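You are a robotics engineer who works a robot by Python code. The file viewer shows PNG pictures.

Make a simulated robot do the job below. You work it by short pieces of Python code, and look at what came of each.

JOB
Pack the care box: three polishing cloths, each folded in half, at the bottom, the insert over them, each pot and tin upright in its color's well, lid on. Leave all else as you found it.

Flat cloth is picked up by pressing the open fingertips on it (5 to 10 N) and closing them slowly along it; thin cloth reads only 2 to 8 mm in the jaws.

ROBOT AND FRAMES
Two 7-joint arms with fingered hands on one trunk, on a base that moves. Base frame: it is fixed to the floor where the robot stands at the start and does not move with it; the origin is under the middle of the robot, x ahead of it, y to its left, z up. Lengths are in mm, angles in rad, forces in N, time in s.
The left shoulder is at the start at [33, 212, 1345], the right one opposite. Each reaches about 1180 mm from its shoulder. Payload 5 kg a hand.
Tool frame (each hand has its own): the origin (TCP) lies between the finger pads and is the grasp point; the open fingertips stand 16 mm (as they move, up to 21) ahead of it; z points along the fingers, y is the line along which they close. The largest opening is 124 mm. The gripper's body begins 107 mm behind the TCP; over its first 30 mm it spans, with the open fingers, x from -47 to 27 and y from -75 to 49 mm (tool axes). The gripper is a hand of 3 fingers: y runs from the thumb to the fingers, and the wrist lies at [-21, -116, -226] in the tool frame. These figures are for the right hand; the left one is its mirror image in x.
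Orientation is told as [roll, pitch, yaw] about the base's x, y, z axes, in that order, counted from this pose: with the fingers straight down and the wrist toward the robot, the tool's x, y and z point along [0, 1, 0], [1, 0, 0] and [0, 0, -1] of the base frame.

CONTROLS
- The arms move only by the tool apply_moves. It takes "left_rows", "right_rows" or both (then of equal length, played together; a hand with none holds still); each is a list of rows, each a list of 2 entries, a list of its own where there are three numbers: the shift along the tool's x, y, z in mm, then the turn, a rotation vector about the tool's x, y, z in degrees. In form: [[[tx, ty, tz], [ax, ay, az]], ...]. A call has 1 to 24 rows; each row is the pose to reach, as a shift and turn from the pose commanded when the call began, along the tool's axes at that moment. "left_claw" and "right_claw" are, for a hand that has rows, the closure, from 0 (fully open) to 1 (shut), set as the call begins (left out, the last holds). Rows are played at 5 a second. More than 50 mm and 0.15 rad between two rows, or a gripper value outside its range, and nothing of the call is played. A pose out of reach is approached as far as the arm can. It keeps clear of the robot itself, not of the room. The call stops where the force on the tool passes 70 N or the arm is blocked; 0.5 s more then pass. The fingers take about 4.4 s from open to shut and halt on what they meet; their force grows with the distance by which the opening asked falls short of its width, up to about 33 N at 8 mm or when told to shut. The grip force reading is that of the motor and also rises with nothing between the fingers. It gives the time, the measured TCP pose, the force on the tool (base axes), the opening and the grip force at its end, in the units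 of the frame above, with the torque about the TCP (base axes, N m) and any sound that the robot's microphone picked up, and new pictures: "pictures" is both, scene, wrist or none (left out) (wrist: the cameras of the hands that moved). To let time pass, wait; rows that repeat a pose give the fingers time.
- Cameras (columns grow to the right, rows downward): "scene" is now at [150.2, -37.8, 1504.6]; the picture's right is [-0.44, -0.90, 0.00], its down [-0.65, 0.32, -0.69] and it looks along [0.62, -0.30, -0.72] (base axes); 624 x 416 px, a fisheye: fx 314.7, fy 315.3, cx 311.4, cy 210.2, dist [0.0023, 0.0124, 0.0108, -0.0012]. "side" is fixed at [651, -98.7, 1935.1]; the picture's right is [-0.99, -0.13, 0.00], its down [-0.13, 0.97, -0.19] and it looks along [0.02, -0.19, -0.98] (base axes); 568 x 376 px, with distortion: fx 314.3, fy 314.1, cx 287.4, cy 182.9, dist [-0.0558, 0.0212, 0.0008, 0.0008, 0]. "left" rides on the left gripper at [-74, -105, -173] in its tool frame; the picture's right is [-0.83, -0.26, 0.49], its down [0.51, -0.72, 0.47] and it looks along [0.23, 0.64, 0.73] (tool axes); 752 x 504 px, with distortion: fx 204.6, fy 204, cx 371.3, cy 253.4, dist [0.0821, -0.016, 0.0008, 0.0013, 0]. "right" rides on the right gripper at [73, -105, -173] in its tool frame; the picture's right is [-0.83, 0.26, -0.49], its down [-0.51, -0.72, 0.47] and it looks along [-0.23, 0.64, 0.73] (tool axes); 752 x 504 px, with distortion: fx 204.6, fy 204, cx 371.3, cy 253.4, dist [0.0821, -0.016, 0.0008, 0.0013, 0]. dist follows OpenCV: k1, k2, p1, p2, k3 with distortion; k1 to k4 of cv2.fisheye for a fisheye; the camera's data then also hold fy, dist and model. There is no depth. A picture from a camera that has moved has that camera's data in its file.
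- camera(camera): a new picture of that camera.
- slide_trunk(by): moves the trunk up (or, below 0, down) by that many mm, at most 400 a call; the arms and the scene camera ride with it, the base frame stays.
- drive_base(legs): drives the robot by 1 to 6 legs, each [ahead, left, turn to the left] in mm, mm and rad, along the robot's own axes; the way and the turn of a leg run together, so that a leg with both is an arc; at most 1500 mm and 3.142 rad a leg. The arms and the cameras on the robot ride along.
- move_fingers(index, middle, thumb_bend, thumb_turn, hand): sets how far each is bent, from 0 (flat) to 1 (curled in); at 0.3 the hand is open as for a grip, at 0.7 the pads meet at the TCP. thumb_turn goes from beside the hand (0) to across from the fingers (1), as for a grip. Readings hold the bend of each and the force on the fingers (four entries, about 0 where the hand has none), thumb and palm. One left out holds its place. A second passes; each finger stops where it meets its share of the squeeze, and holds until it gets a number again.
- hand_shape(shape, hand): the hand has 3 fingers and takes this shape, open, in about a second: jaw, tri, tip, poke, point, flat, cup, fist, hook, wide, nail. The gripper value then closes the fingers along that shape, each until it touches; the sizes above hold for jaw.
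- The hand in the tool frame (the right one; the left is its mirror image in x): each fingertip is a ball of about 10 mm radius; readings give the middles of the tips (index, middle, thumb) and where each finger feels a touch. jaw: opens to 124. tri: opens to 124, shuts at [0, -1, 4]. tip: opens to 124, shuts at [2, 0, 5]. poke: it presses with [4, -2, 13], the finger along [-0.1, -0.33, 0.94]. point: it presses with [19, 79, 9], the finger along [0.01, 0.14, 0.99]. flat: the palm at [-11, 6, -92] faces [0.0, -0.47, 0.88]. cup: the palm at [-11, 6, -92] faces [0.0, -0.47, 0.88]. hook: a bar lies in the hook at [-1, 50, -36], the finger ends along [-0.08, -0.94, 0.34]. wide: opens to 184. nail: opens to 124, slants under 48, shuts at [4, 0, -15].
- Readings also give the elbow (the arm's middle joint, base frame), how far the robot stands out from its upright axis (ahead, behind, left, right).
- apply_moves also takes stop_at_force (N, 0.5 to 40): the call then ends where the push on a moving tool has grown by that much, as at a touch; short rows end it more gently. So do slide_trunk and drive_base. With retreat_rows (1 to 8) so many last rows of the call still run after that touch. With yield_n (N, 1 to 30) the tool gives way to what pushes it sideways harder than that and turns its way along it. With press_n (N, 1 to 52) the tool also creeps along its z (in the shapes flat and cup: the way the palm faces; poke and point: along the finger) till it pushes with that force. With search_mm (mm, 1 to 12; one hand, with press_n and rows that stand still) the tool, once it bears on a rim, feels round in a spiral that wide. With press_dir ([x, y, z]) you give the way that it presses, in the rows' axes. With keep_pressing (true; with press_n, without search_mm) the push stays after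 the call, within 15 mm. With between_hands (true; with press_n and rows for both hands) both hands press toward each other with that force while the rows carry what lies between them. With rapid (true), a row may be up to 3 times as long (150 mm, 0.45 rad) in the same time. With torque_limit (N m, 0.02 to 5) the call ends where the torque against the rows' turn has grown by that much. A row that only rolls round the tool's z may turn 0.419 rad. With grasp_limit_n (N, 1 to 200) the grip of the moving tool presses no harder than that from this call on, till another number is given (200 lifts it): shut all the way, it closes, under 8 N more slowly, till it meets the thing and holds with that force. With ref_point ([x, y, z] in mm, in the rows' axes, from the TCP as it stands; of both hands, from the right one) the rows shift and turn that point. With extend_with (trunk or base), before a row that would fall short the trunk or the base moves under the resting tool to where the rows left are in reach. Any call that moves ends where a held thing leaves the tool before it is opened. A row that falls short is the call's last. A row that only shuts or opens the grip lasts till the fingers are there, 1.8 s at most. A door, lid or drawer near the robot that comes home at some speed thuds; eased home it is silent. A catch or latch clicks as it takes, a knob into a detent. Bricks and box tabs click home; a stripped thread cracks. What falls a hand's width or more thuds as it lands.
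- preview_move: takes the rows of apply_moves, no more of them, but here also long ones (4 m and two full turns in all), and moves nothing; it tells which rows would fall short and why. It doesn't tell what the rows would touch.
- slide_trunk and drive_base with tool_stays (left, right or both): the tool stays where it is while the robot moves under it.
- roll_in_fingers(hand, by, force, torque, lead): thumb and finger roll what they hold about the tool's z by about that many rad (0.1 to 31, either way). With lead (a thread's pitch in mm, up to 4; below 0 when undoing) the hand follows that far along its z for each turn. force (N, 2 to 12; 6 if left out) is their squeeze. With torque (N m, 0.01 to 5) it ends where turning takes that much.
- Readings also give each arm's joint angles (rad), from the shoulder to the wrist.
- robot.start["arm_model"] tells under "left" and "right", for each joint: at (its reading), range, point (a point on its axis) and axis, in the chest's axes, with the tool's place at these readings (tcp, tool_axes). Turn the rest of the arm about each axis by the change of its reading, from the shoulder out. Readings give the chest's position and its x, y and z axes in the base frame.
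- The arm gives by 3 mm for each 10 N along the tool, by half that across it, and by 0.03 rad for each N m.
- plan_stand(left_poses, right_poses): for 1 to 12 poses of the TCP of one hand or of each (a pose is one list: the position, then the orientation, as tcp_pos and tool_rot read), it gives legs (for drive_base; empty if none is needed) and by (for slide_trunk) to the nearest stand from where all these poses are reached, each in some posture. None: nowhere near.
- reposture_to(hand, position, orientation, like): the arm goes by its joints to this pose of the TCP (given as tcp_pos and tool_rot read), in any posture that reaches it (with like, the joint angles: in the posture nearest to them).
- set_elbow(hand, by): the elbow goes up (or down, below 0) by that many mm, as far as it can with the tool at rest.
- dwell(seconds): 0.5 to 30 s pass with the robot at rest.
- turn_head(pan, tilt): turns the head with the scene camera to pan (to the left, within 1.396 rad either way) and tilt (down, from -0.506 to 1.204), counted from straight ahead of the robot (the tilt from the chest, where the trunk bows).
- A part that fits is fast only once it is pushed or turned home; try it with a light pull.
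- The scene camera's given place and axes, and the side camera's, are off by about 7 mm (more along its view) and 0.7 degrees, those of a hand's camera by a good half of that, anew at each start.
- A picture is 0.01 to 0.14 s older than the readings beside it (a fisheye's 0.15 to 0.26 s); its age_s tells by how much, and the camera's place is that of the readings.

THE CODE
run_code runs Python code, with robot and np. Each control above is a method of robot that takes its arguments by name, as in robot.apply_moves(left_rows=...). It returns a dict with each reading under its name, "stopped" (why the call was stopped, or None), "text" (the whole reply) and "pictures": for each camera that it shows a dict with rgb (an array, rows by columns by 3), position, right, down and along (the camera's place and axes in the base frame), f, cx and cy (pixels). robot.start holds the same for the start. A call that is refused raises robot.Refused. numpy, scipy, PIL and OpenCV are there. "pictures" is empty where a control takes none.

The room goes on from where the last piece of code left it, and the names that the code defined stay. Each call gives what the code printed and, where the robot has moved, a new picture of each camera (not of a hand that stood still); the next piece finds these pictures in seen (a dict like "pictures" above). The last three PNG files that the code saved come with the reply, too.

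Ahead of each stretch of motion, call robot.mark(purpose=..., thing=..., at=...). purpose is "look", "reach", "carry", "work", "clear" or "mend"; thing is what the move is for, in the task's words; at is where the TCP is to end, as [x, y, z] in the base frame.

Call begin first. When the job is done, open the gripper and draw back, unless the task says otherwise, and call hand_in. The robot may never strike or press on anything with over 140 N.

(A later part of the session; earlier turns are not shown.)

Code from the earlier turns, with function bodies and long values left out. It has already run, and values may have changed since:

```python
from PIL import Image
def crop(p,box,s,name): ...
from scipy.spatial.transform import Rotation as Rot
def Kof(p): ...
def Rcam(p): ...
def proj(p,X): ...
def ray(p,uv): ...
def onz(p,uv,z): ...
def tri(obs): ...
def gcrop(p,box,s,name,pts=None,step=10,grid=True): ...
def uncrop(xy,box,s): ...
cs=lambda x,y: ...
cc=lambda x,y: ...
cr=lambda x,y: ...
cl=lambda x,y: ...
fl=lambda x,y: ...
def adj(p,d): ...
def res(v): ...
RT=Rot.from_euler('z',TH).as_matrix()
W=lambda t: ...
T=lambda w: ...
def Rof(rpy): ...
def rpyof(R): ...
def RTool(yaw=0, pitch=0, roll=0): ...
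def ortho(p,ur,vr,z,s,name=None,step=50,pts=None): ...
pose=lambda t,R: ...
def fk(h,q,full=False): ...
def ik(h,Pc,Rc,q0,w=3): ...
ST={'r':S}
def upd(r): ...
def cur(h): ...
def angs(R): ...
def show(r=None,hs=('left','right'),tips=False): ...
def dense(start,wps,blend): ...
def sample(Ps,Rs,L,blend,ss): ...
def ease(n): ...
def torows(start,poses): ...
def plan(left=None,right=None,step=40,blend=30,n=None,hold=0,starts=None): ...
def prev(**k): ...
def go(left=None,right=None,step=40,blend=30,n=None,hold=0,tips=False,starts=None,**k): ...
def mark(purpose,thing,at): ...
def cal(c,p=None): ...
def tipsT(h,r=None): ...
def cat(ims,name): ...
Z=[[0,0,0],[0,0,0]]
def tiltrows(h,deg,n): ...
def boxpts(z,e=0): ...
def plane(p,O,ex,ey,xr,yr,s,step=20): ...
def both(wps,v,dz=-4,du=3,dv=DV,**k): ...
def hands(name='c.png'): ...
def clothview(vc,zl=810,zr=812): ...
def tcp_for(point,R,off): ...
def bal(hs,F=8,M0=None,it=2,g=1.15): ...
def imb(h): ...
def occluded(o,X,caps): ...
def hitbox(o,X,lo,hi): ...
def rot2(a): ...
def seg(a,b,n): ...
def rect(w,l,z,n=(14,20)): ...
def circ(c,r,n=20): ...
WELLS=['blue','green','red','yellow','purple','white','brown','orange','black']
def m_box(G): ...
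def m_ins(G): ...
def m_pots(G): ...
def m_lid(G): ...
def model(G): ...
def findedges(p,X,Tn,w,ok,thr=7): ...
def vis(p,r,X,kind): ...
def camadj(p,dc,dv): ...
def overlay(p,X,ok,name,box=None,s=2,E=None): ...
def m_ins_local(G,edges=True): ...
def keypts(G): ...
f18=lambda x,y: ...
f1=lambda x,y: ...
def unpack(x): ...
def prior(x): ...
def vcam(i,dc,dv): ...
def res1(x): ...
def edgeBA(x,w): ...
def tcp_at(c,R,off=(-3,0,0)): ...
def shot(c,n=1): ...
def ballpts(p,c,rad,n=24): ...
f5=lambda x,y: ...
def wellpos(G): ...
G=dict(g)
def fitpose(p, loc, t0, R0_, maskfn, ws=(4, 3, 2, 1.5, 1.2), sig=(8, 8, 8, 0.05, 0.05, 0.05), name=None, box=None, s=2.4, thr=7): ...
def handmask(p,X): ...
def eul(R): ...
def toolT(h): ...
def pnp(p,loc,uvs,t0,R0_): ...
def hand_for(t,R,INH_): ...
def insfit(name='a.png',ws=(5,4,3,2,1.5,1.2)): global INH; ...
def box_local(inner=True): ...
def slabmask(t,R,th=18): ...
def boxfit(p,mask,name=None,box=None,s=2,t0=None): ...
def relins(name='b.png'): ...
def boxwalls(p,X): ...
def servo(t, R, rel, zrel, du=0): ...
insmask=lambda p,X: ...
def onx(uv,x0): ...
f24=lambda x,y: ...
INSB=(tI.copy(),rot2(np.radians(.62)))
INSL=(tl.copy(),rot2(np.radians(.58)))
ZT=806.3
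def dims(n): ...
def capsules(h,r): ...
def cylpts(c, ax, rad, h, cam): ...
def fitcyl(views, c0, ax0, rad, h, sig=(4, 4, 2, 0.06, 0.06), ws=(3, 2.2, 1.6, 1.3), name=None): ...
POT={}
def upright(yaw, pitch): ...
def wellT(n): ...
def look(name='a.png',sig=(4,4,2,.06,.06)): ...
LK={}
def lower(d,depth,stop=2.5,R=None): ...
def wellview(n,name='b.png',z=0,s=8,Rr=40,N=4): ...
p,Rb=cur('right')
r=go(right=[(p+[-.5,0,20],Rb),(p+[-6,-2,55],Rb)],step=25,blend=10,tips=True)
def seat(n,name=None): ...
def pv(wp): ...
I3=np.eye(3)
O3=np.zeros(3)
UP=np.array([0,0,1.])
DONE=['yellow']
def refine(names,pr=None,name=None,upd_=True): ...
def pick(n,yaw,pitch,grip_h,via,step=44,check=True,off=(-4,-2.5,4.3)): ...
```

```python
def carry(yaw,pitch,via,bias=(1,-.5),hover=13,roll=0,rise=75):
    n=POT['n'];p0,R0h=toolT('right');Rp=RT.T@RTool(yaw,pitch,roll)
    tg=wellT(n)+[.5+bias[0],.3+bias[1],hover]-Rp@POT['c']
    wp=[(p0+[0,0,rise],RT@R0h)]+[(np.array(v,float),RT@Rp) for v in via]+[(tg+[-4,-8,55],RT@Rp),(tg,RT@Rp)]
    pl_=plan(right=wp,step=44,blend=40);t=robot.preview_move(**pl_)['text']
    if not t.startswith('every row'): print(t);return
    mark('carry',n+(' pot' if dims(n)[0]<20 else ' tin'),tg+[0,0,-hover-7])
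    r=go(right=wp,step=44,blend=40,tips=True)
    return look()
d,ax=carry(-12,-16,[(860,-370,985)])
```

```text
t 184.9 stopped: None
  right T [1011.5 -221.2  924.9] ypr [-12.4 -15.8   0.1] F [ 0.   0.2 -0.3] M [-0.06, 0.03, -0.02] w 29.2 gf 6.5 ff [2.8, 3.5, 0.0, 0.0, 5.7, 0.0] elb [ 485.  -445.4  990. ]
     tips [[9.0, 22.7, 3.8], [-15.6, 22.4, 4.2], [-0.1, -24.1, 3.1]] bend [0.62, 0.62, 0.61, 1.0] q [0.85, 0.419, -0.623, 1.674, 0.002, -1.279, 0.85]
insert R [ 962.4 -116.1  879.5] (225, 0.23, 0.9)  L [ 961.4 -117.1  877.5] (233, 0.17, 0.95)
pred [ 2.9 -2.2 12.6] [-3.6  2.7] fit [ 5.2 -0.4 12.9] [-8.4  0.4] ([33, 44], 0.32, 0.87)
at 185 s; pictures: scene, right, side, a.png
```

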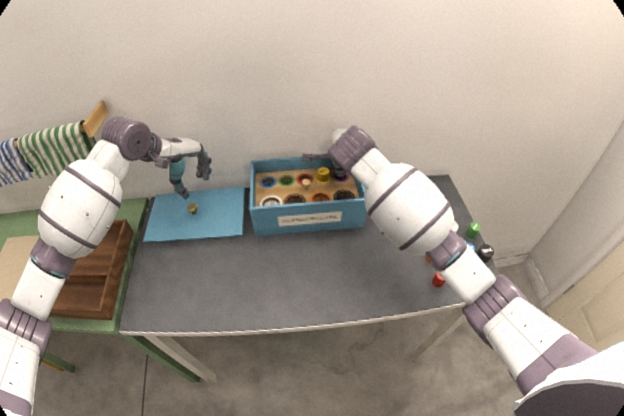

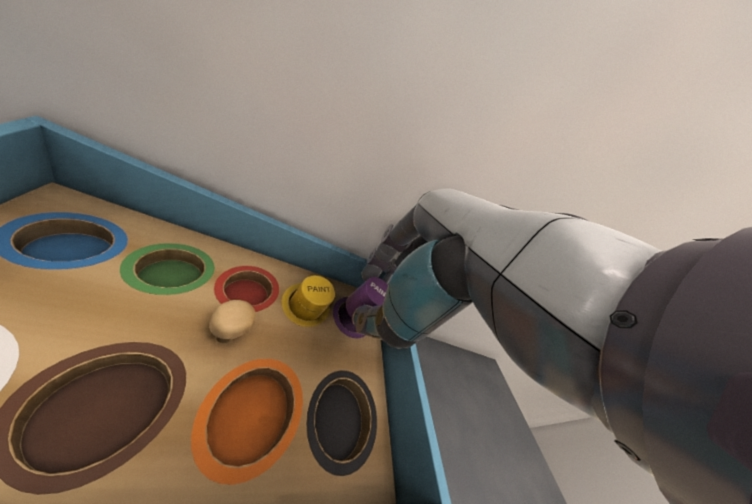

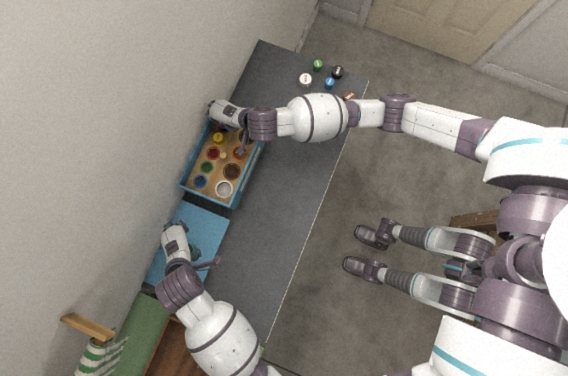

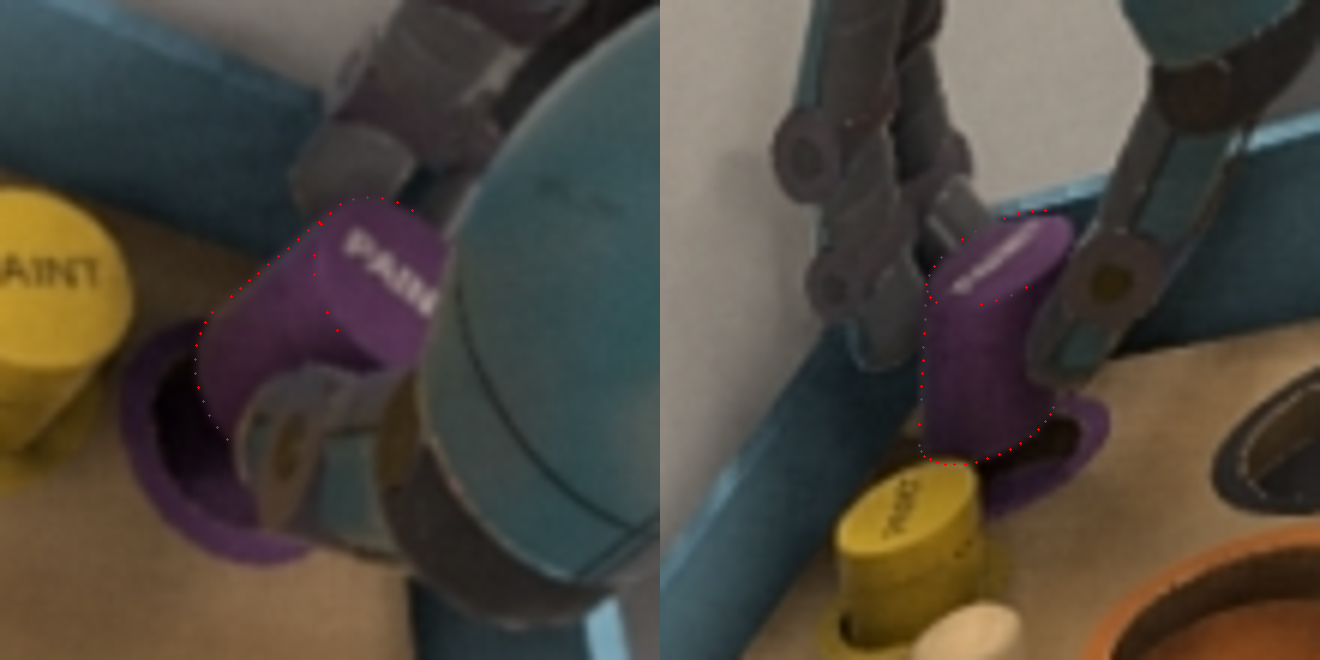

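```python
def adopt():
    p,Rh=toolT('right');POT['c']=Rh.T@(LK['tr']+LK['Rr']@LK['c']-p);POT['ax']=Rh.T@LK['Rr']@LK['ax']
adopt();d,ax=look();adopt();d,ax=look();adopt();print(POT)
```

```text
insert R [ 962.4 -116.1  879.5] (224, 0.21, 0.9)  L [ 961.4 -117.2  877.5] (233, 0.17, 0.93)
pred [ 5.2 -0.4 12.9] [-8.4  0.4] fit [ 5.2 -0.3 12.9] [-8.4  0.3] ([33, 44], 0.32, 0.84)
insert R [ 962.4 -116.1  879.5] (225, 0.23, 0.89)  L [ 961.4 -117.1  877.6] (236, 0.16, 0.93)
pred [ 5.2 -0.3 13. ] [-8.5  0.3] fit [ 5.3 -0.3 12.8] [-8.3 -0. ] ([33, 44], 0.32, 0.87)
{'n': 'purple', 'c': array([-2. , -7.5, 32.6]), 'ax': array([-0. ,  0.1, -1. ])}
at 185 s; pictures: a.png
```

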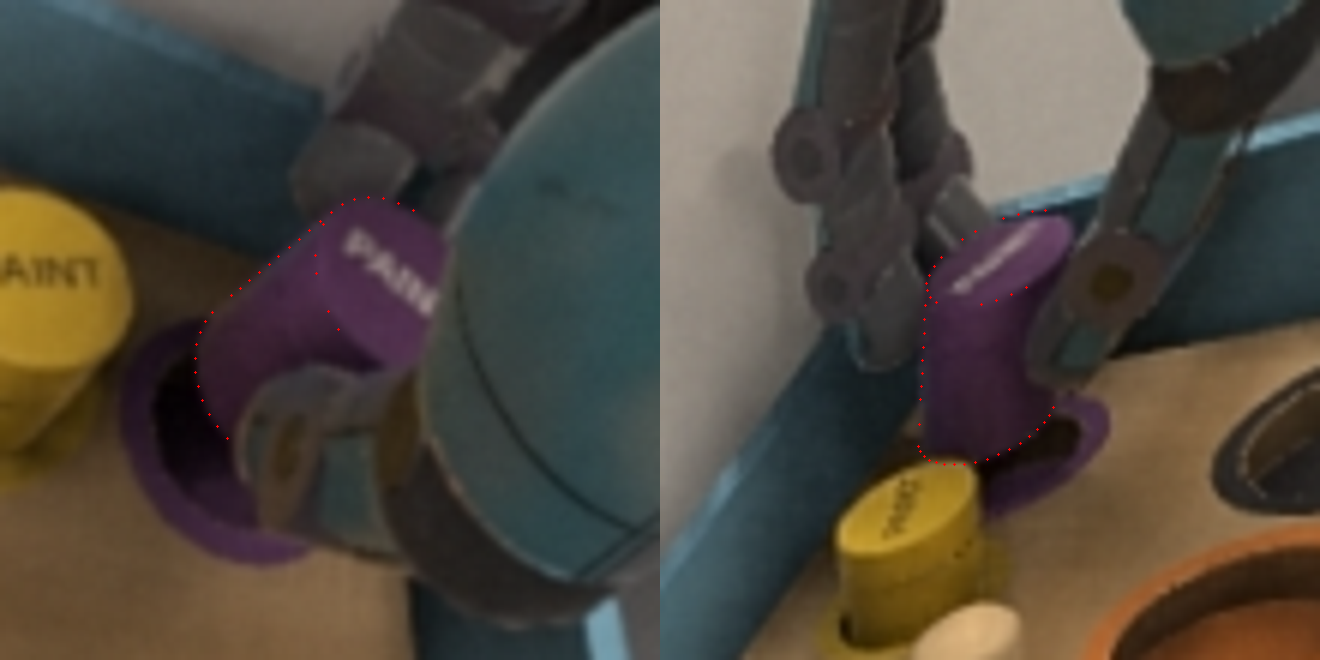

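```python
def insert(dtilt=(0,0),depth=7.5,aim=(0,0),stop=3.5,two=True):
    p,Rh=toolT('right');w=LK['tr']+LK['Rr']@LK['w']+[aim[0],aim[1],0]
    Rn=Rot.from_rotvec(np.radians([-dtilt[1],dtilt[0],0])).as_matrix()@Rh;at=lambda z:w+[0,0,z]-Rn@POT['c']
    if two:
        r=go(right=[(at(4.5),RT@Rn)],step=6)
        if r['stopped']: return r
        p,Rh=toolT('right');print('   foot off',(p+Rh@POT['c']-w).round(1));Rn=Rh
        r=go(right=[(at(3),RT@Rn),(at(-depth),RT@Rn)],n=4,blend=1,tips=True,stop_at_force=stop)
    else: r=go(right=[(at(5),RT@Rn),(at(-depth),RT@Rn)],step=7,blend=2,tips=True,stop_at_force=stop)
    p,Rh=toolT('right');print('   foot off',(p+Rh@POT['c']-w).round(1));return r
r=insert((2.5,0),aim=(.3,0));look()
```

```text
t 186.2 stopped: None
  right T [1007.5 -221.7  916.4] ypr [-12.3 -13.5  -0.6] F [-0.1  0.4 -0.3] M [-0.08, 0.01, -0.06] w 29.4 gf 6.9 ff [2.8, 3.5, 0.0, 0.0, 5.7, 0.0] elb [ 487.5 -442.6  990.1]
   foot off [-0.5 -0.9  4.3]
t 187.4 stopped: None
  right T [1007.8 -221.1  904.2] ypr [-12.3 -13.4  -0.6] F [-0.   0.4 -0.6] M [-0.1, -0.02, -0.06] w 29.4 gf 7.0 ff [2.9, 3.4, 0.0, 0.0, 5.7, 0.0] elb [ 483.8 -440.5  986.7]
     tips [[9.0, 22.7, 3.8], [-15.6, 22.4, 4.2], [-0.1, -24.1, 3.1]] bend [0.62, 0.62, 0.61, 1.0] q [0.845, 0.41, -0.625, 1.644, 0.019, -1.285, 0.836]
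   foot off [-0.2 -0.3 -7.9]
insert R [ 962.6 -116.3  879.5] (214, 0.23, 0.88)  L [ 961.4 -117.2  877.5] (230, 0.17, 0.96)
pred [-0.  -0.2 -8. ] [-5.9  0.1] fit [ 0.2 -0.1 -9. ] [-4.5 -0.5] ([29, 37], 0.27, 0.71)
at 187 s; pictures: scene, right, side, a.png
```

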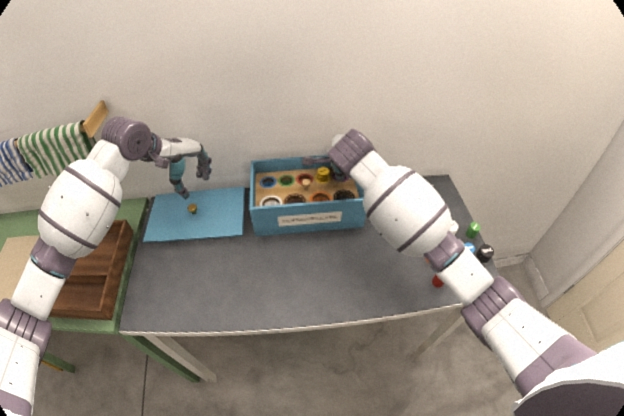

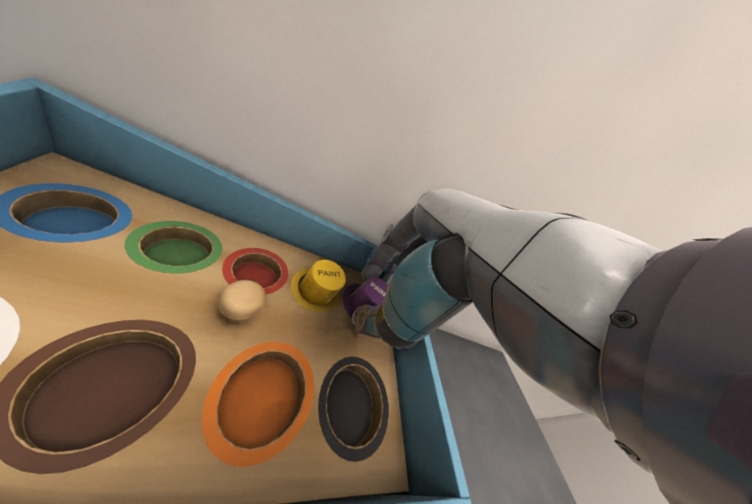

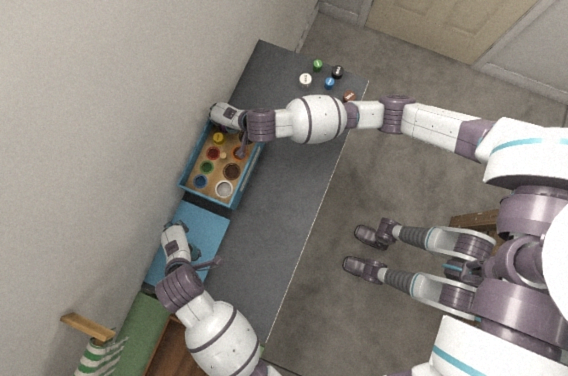

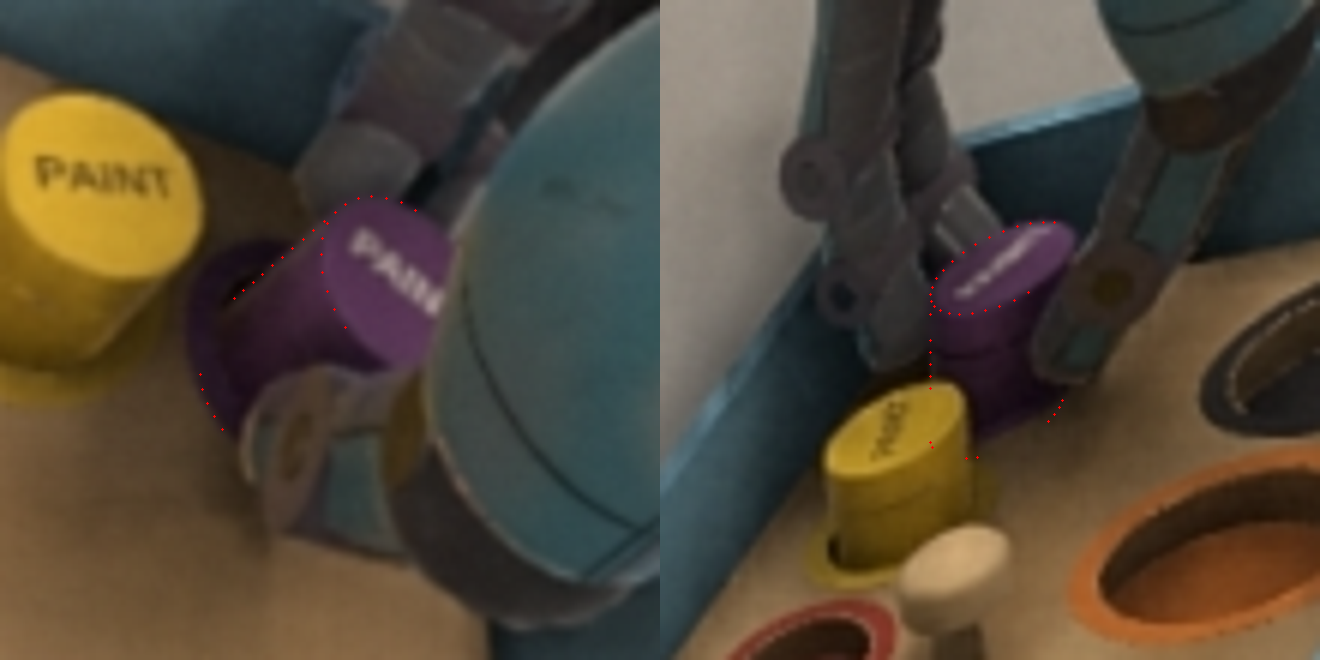

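```python
def release(d=.06,back=(-6,-3)):
    n=POT['n'];p,Rb=cur('right');mark('clear',n+(' pot' if dims(n)[0]<20 else ' tin'),p+[back[0],back[1],52])
    r=upd(robot.move_fingers(hand='right',thumb_bend=round(ST['r']['right_bend'][2]-d,3)));show(hs=['right'],tips=True)
    r=go(right=[(p+[0,0,22],Rb),(p+[back[0],back[1],52],Rb)],step=26,blend=10)
    DONE.append(n);seat(n,'c.png');return r
r=release(.055)
if not r['stopped']: pick('red',25,-11,28.5,[(900,-290,975)],check=False)
```

```text
t 188.3 stopped: None
  right T [1007.9 -221.   904.7] ypr [-12.3 -13.4  -0.6] F [ 0.1  0.3 -0.1] M [-0.08, -0.03, -0.05] w 43.7 gf 0.4 ff [0.1, 0.1, 0.1, 0.0, 0.0, 0.0] elb [ 483.8 -440.5  986.7]
     tips [[8.9, 24.2, 3.4], [-16.1, 23.5, 4.4], [-0.3, -33.8, 2.5]] bend [0.61, 0.62, 0.57, 1.0] q [0.845, 0.41, -0.625, 1.644, 0.019, -1.286, 0.836]
t 189.5 stopped: None
  right T [1002.4 -223.6  956.7] ypr [-12.3 -13.5  -0.6] F [0.  0.2 0.3] M [-0.05, 0.01, -0.03] w 43.3 gf 0.1 ff [0.1, 0.0, 0.1, 0.1, 0.1, 0.0] elb [ 496.1 -448.5 1000.9]
purple seat [ -0.2   0.1 -13.3] top [-1.5 -0.5 27. ] [-1.8 -0.9] ([29, 43], 0.13, 0.94)
t 193.1 stopped: None
  right T [ 660.6 -429.9  839.5] ypr [ 25.1 -10.8   0.1] F [-0.2  0.4  0.2] M [-0.07, -0.04, -0.05] w 45.8 gf 0.2 ff [0.1, 0.0, 0.0, 0.1, 0.0, 0.0] elb [ 222.9 -742.9 1267.3]
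t 194.8 stopped: None
  right T [ 660.5 -430.2  839.7] ypr [ 25.1 -10.8   0.1] F [0.1 0.3 0.3] M [-0.08, -0.0, -0.04] w 26.2 gf 8.2 ff [4.4, 2.0, 0.1, 0.1, 6.3, 0.0] elb [ 222.9 -742.9 1267.3]
     tips [[9.5, 22.8, 4.6], [-15.9, 21.7, 5.0], [-0.6, -25.5, 2.9]] bend [0.62, 0.62, 0.61, 1.0] q [-0.045, 1.452, -0.398, 2.147, 0.351, -0.33, 0.853]
[[5.0, 14.4, 4.4], [-12.0, 14.7, 3.8], [-1.1, -15.8, 5.4]]
red at [ 658.8 -436.3  806. ] moved [-1.8 -2.6 -0.3] [-1.6  2.5] ([34], 0.17, 0.97) in hand [ -4.9 -10.4  32.3] top [-2.8 -3.1 -7.3]
at 195 s; pictures: scene, right, side, c.png, a.png
```

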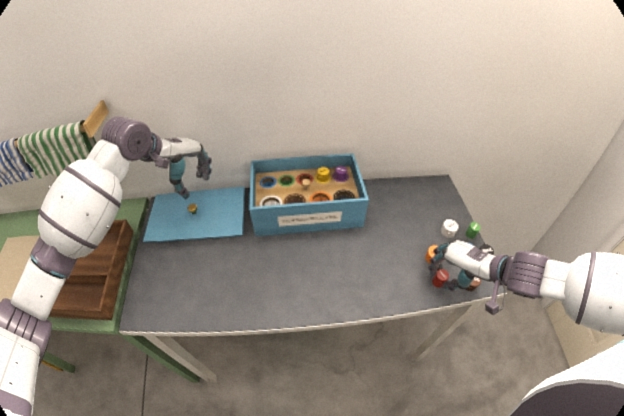

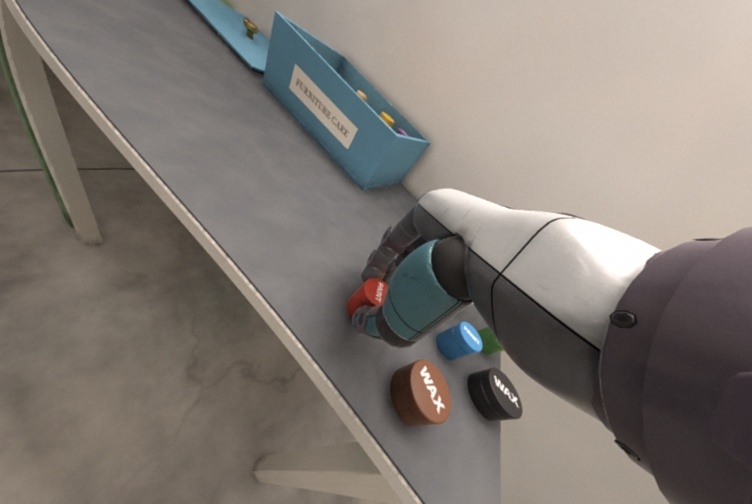

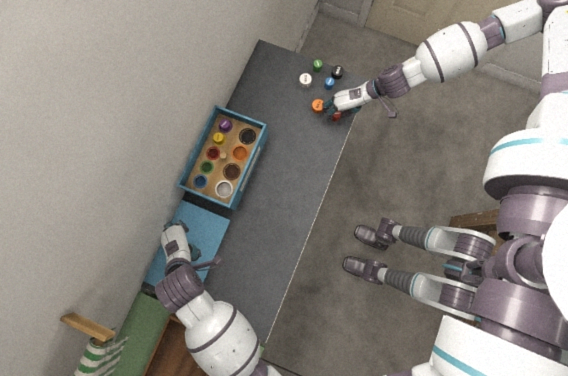

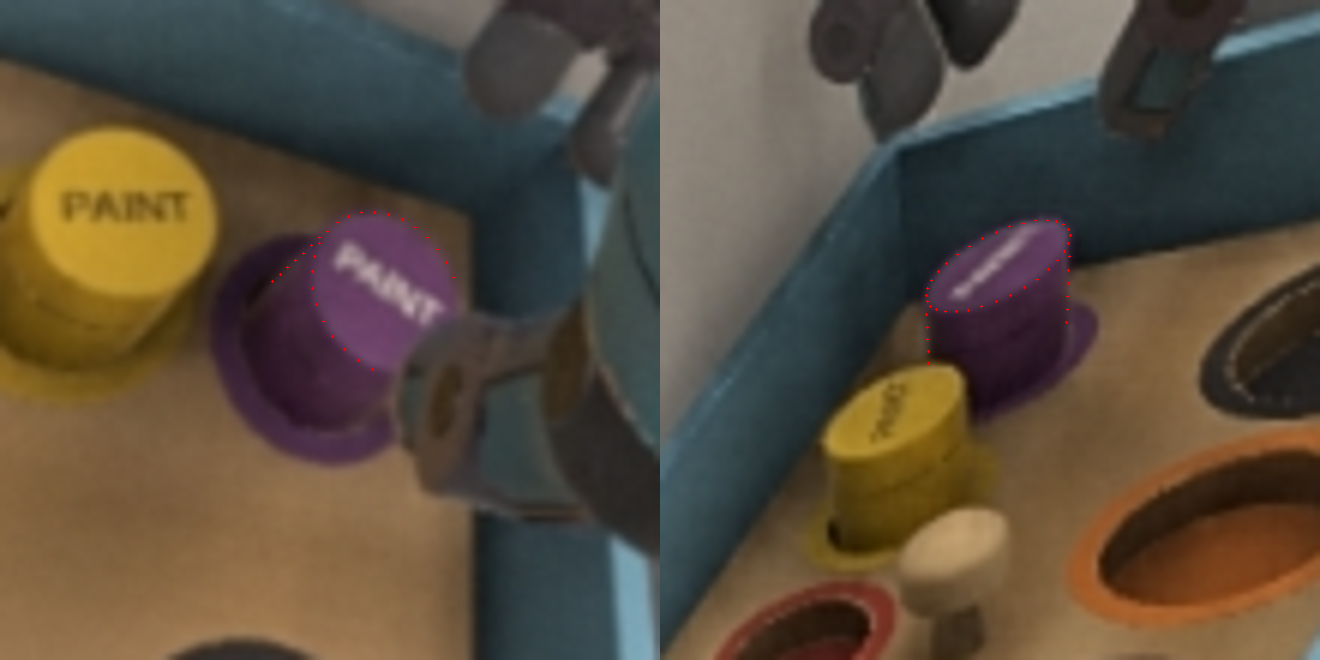

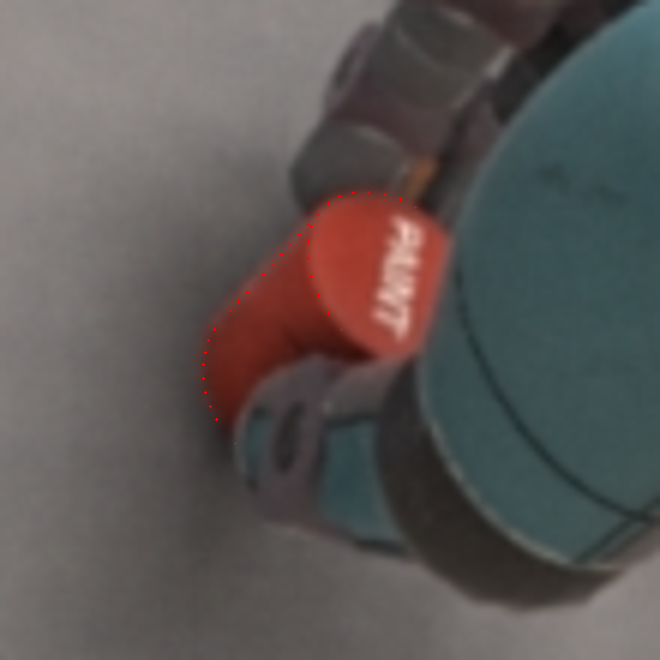

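```python
POT['c']=np.array([-2.6,-8.5,32.6]);a=POT['ax']+[-.04,-.04,0];POT['ax']=a/np.linalg.norm(a)
d,ax=carry(55,-10,[(830,-290,985)],bias=(0,0));adopt();d,ax=look();adopt();print(POT)
```

```text
t 199.3 stopped: None
  right T [1005.7 -111.3  927. ] ypr [ 55.  -10.3  -0. ] F [-0.   0.2 -0.8] M [-0.0, -0.03, -0.01] w 25.2 gf 9.6 ff [6.6, 3.2, 0.0, 0.1, 8.9, 0.0] elb [ 553.9 -469.  1071.9]
     tips [[8.4, 22.1, 5.0], [-15.9, 21.7, 5.0], [0.0, -24.3, 3.7]] bend [0.62, 0.62, 0.62, 1.0] q [1.098, 0.483, -0.806, 1.388, 1.199, -0.988, -0.449]
insert R [ 963.  -118.9  878.9] (235, 0.22, 0.91)  L [ 961.5 -117.2  877.4] (213, 0.17, 0.92)
pred [-1.   3.6 14.5] [-1.9 -1.4] fit [-0.   1.7 13.2] [-1.9  1.4] ([34, 49], 0.18, 0.86)
insert R [ 963.  -118.9  879. ] (233, 0.25, 0.91)  L [ 961.5 -117.1  877.5] (213, 0.15, 0.94)
pred [ 0.   1.7 13.1] [-1.8  1.3] fit [-0.1  1.5 13.1] [-1.7  1.7] ([31, 51], 0.16, 0.85)
{'n': 'red', 'c': array([-4.5, -9.9, 33.7]), 'ax': array([ 0. ,  0.2, -1. ])}
at 199 s; pictures: scene, right, side, a.png
```

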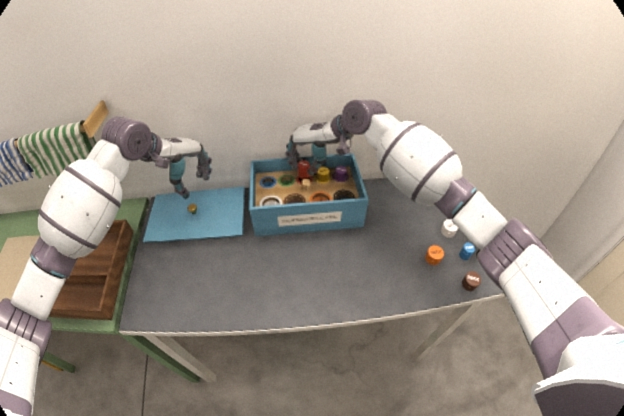

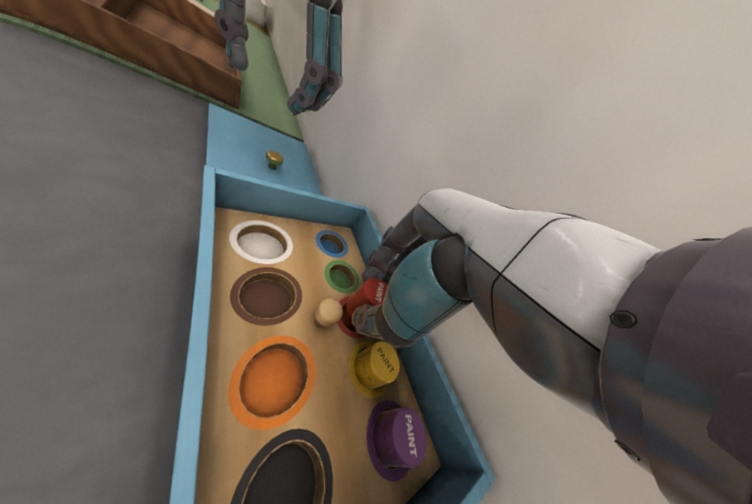

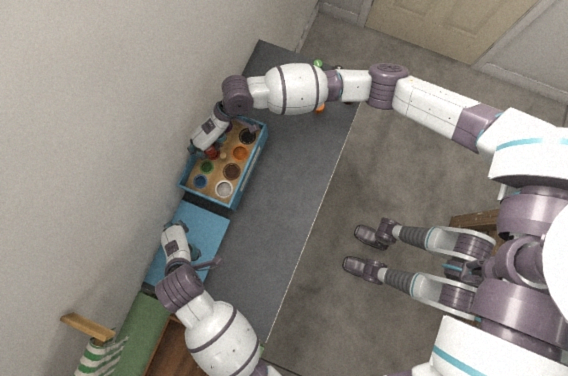

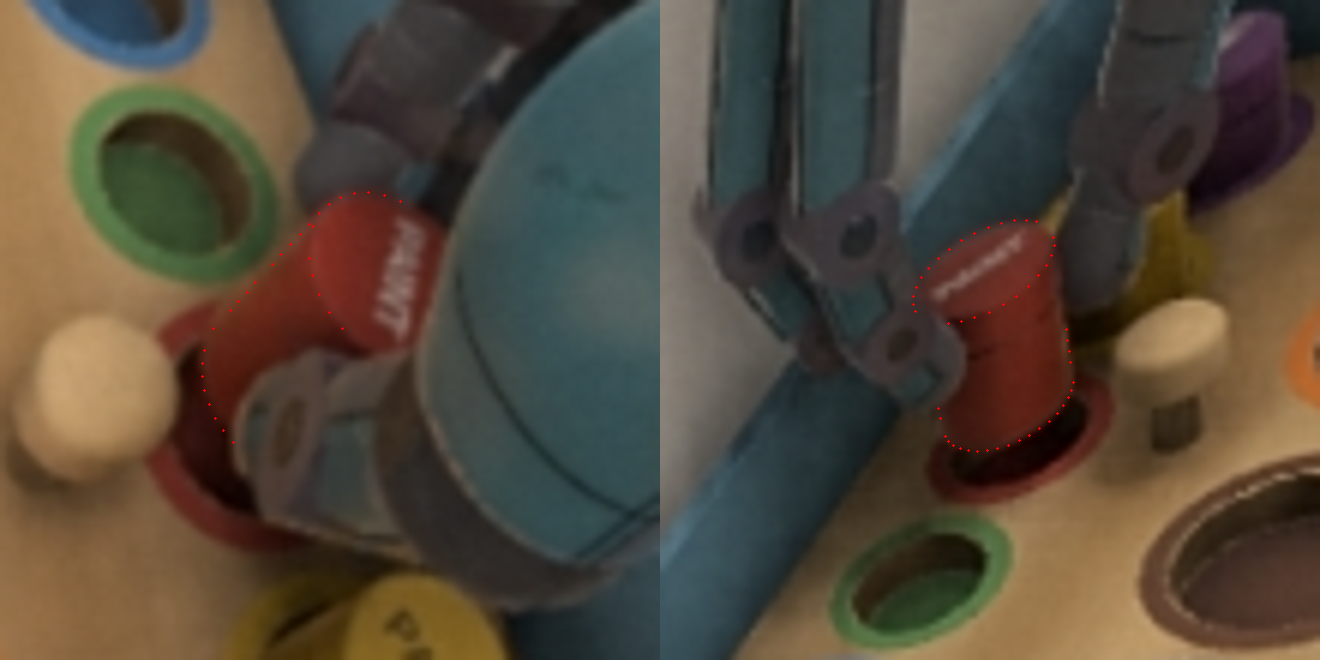

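```python
r=insert((-1.5,-1),aim=(0,0));look()
```

```text
t 200.8 stopped: None
  right T [1004.9 -113.1  917. ] ypr [ 55.2 -11.5  -0.7] F [-0.1  0.5 -0.4] M [-0.08, -0.03, -0.03] w 25.2 gf 9.9 ff [6.6, 3.2, 0.0, 0.0, 8.8, 0.1] elb [ 546.5 -471.  1064.9]
   foot off [-0.2  0.1  3.1]
t 202.1 stopped: None
  right T [1005.5 -113.5  907. ] ypr [ 55.1 -11.5  -0.7] F [-0.2  0.3 -0.3] M [-0.06, -0.05, -0.03] w 25.2 gf 10.4 ff [6.6, 3.2, 0.1, 0.0, 9.0, 0.0] elb [ 546.7 -471.8 1064. ]
     tips [[8.4, 22.1, 5.0], [-15.9, 21.7, 5.0], [0.0, -24.3, 3.7]] bend [0.62, 0.62, 0.62, 1.0] q [1.075, 0.49, -0.815, 1.379, 1.21, -0.935, -0.482]
   foot off [ 0.4 -0.3 -6.9]
insert R [ 963.1 -118.7  878.5] (222, 0.24, 0.87)  L [ 961.5 -117.5  877.3] (204, 0.15, 0.94)
pred [ 0.4 -0.5 -6.4] [-3.   1.2] fit [-0.2 -0.1 -5.9] [-2.5  0.5] ([28, 50], 0.28, 0.72)
at 202 s; pictures: scene, right, side, a.png
```

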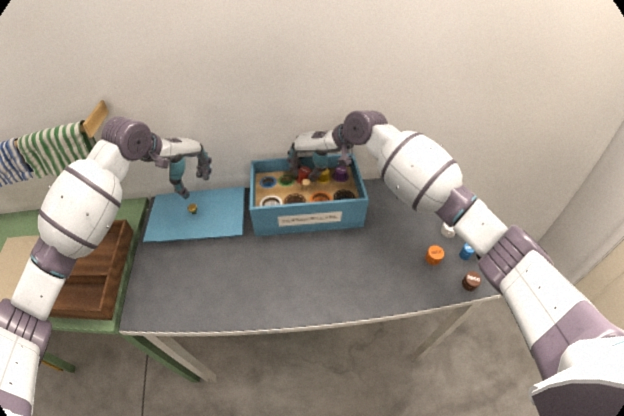

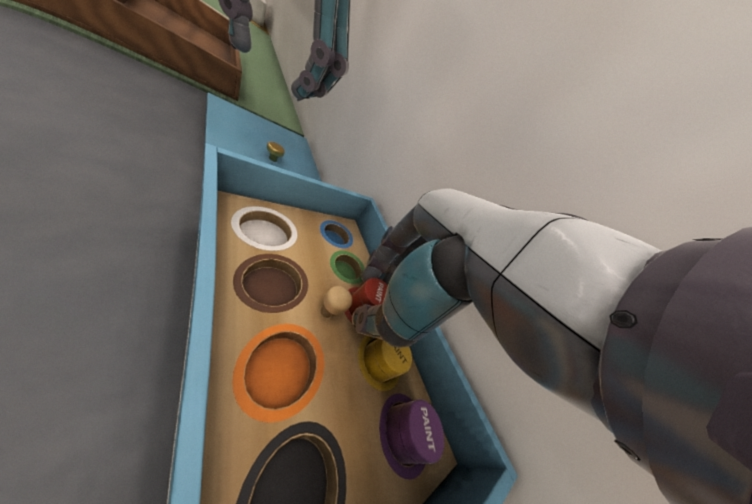

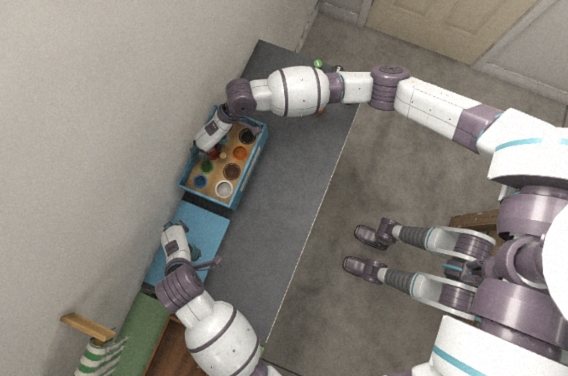

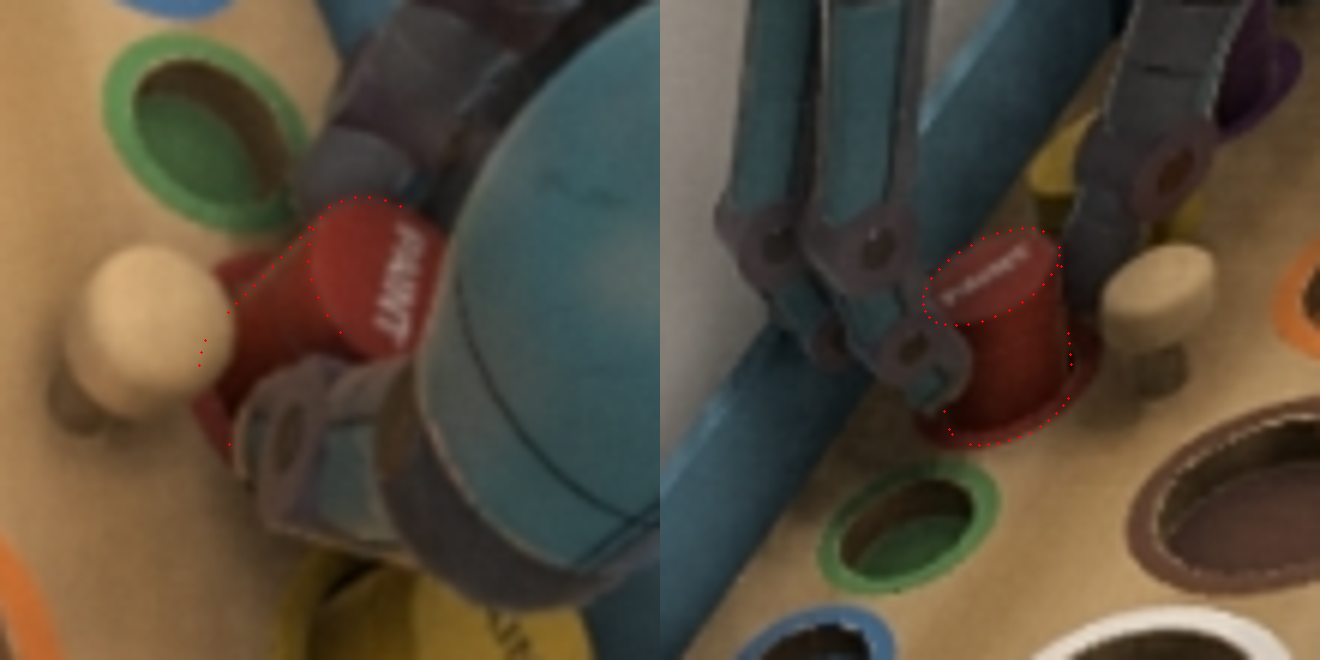

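```python
r=release(.05,back=(-5,-5))
if not r['stopped']: pick('green',-15,-12,28.5,[(np.array([900,-300,975.]),RTool(22,-12))],check=False)
```

```text
t 203.2 stopped: None
  right T [1005.4 -113.7  907.1] ypr [ 55.1 -11.5  -0.7] F [0.  0.3 0. ] M [-0.04, -0.02, 0.0] w 41.6 gf 0.4 ff [0.1, 0.0, 0.1, 0.0, 0.0, 0.0] elb [ 546.7 -471.8 1064. ]
     tips [[9.2, 21.5, 4.6], [-15.9, 21.7, 5.0], [-0.2, -33.9, 4.0]] bend [0.62, 0.62, 0.57, 1.0] q [1.075, 0.49, -0.815, 1.379, 1.208, -0.935, -0.482]
t 204.3 stopped: None
  right T [ 999.7 -119.3  958.9] ypr [ 55.1 -11.5  -0.7] F [0.  0.3 0. ] M [-0.07, 0.0, 0.0] w 40.3 gf 0.0 ff [0.0, 0.0, 0.1, 0.1, 0.0, 0.1] elb [ 551.2 -485.1 1080. ]
red seat [ -0.2  -1.6 -12.6] top [-1.8 -1.6 27.8] [-2.3 -0.1] ([21, 45], 0.22, 0.77)
t 207.9 stopped: None
  right T [ 800.  -595.6  838.1] ypr [-15.  -12.1   0.2] F [-0.1  0.5  0.4] M [-0.08, -0.0, -0.04] w 44.9 gf 0.0 ff [0.0, 0.0, 0.0, 0.0, 0.1, 0.1] elb [ 223.3 -696.3 1125. ]
t 209.6 stopped: None
  right T [ 800.1 -595.5  838.1] ypr [-15.  -12.1   0.2] F [-0.2  0.4  0.3] M [-0.08, -0.0, -0.05] w 28.3 gf 9.5 ff [5.6, 2.7, 0.0, 0.0, 7.1, 0.0] elb [ 223.3 -696.3 1125. ]
     tips [[7.9, 21.8, 4.6], [-14.8, 23.6, 5.1], [0.4, -24.2, 2.6]] bend [0.62, 0.62, 0.61, 1.0] q [0.147, 1.117, -0.216, 1.855, 0.365, -0.77, 0.955]
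[[5.7, 16.0, 2.6], [-10.3, 16.6, 2.4], [-2.0, -16.1, 4.9]]
green at [ 795.2 -596.3  806.4] moved [-1.4  3.7  0.1] [ 0.3 -1.7] ([32], 0.1, 0.91) in hand [ -2.1 -11.1  30. ] top [-3.1 -2.1 -9.3]
at 210 s; pictures: scene, right, side, c.png, a.png
```

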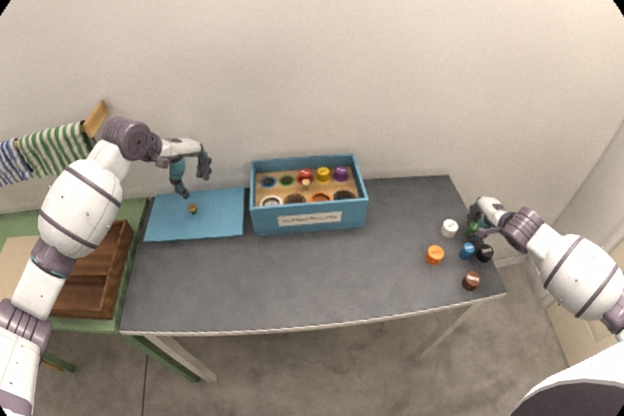

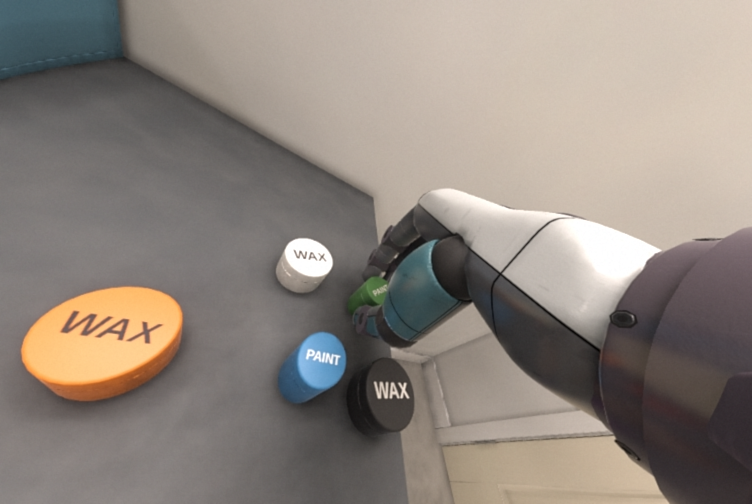

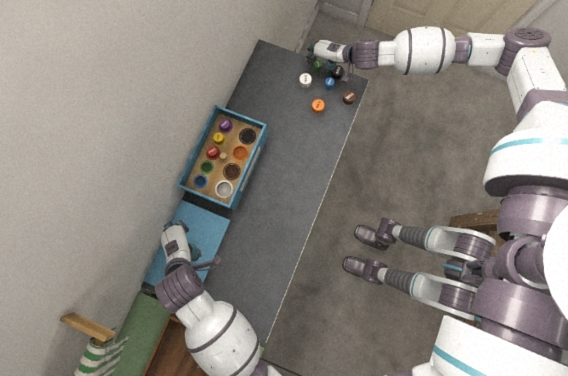

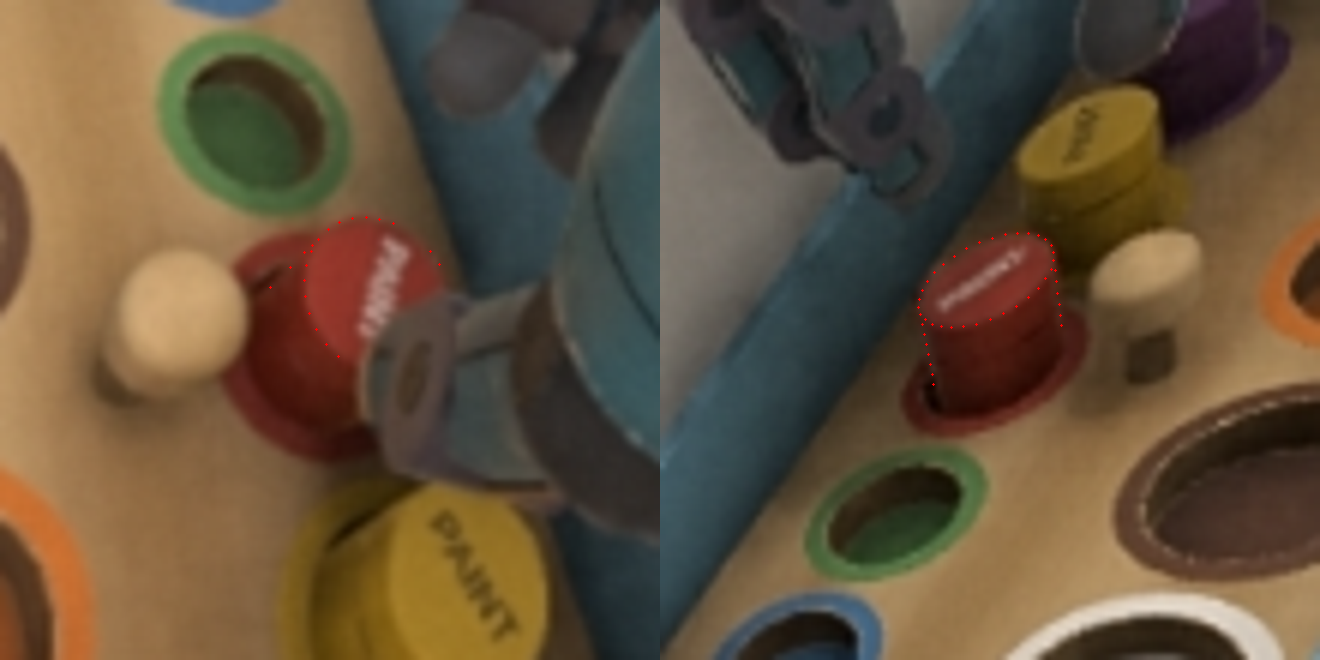

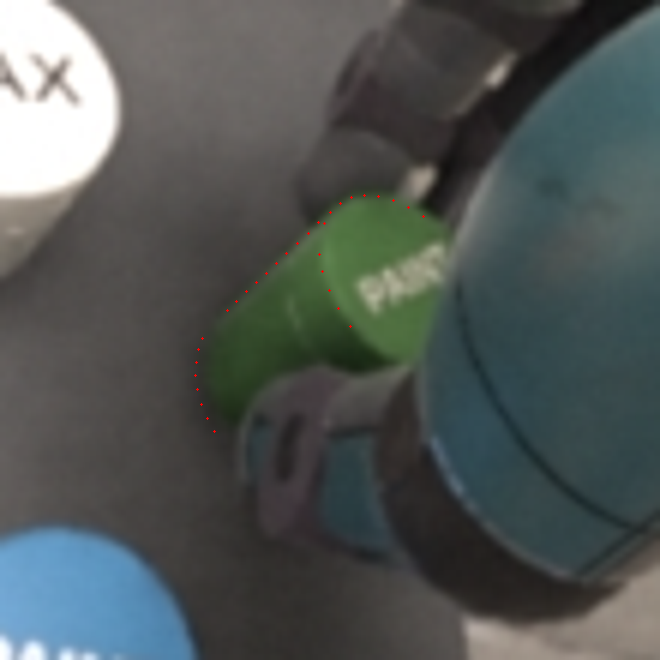

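```python
POT['c']=np.array([-3,-9,31.3]);a=np.array([0,.17,-1]);POT['ax']=a/np.linalg.norm(a)
d,ax=carry(-12,-15,[(880,-330,990)],bias=(0,0));adopt();d,ax=look();adopt();print(POT)
```

```text
t 213.6 stopped: None
  right T [1007.3  -59.2  925.7] ypr [-11.8 -15.1   0.1] F [-0.   0.4  0. ] M [-0.08, 0.03, -0.03] w 26.7 gf 10.0 ff [5.6, 2.9, 0.0, 0.0, 7.7, 0.1] elb [ 536.1 -350.5  999.1]
     tips [[7.9, 21.8, 4.6], [-16.8, 22.6, 4.3], [0.0, -24.9, 4.0]] bend [0.62, 0.62, 0.62, 1.0] q [0.958, 0.225, -0.813, 1.574, -0.103, -1.395, 0.99]
insert R [ 961.2 -114.9  878.7] (202, 0.21, 0.91)  L [ 961.4 -117.6  877.1] (187, 0.17, 0.95)
pred [ 0.8 -0.7 14. ] [-5.2  1.5] fit [ 2.6 -1.4 14. ] [-6.9 -0.2] ([32, 38], 0.24, 0.94)
insert R [ 961.2 -114.9  878.7] (202, 0.21, 0.91)  L [ 961.4 -117.6  877.1] (187, 0.16, 0.95)
pred [ 2.7 -1.4 14. ] [-6.9 -0.2] fit [ 2.3 -1.3 14.2] [-6.7 -0.1] ([31, 38], 0.22, 0.86)
{'n': 'green', 'c': array([-3.3, -7.4, 31.5]), 'ax': array([-0. ,  0.1, -1. ])}
at 214 s; pictures: scene, right, side, a.png
```

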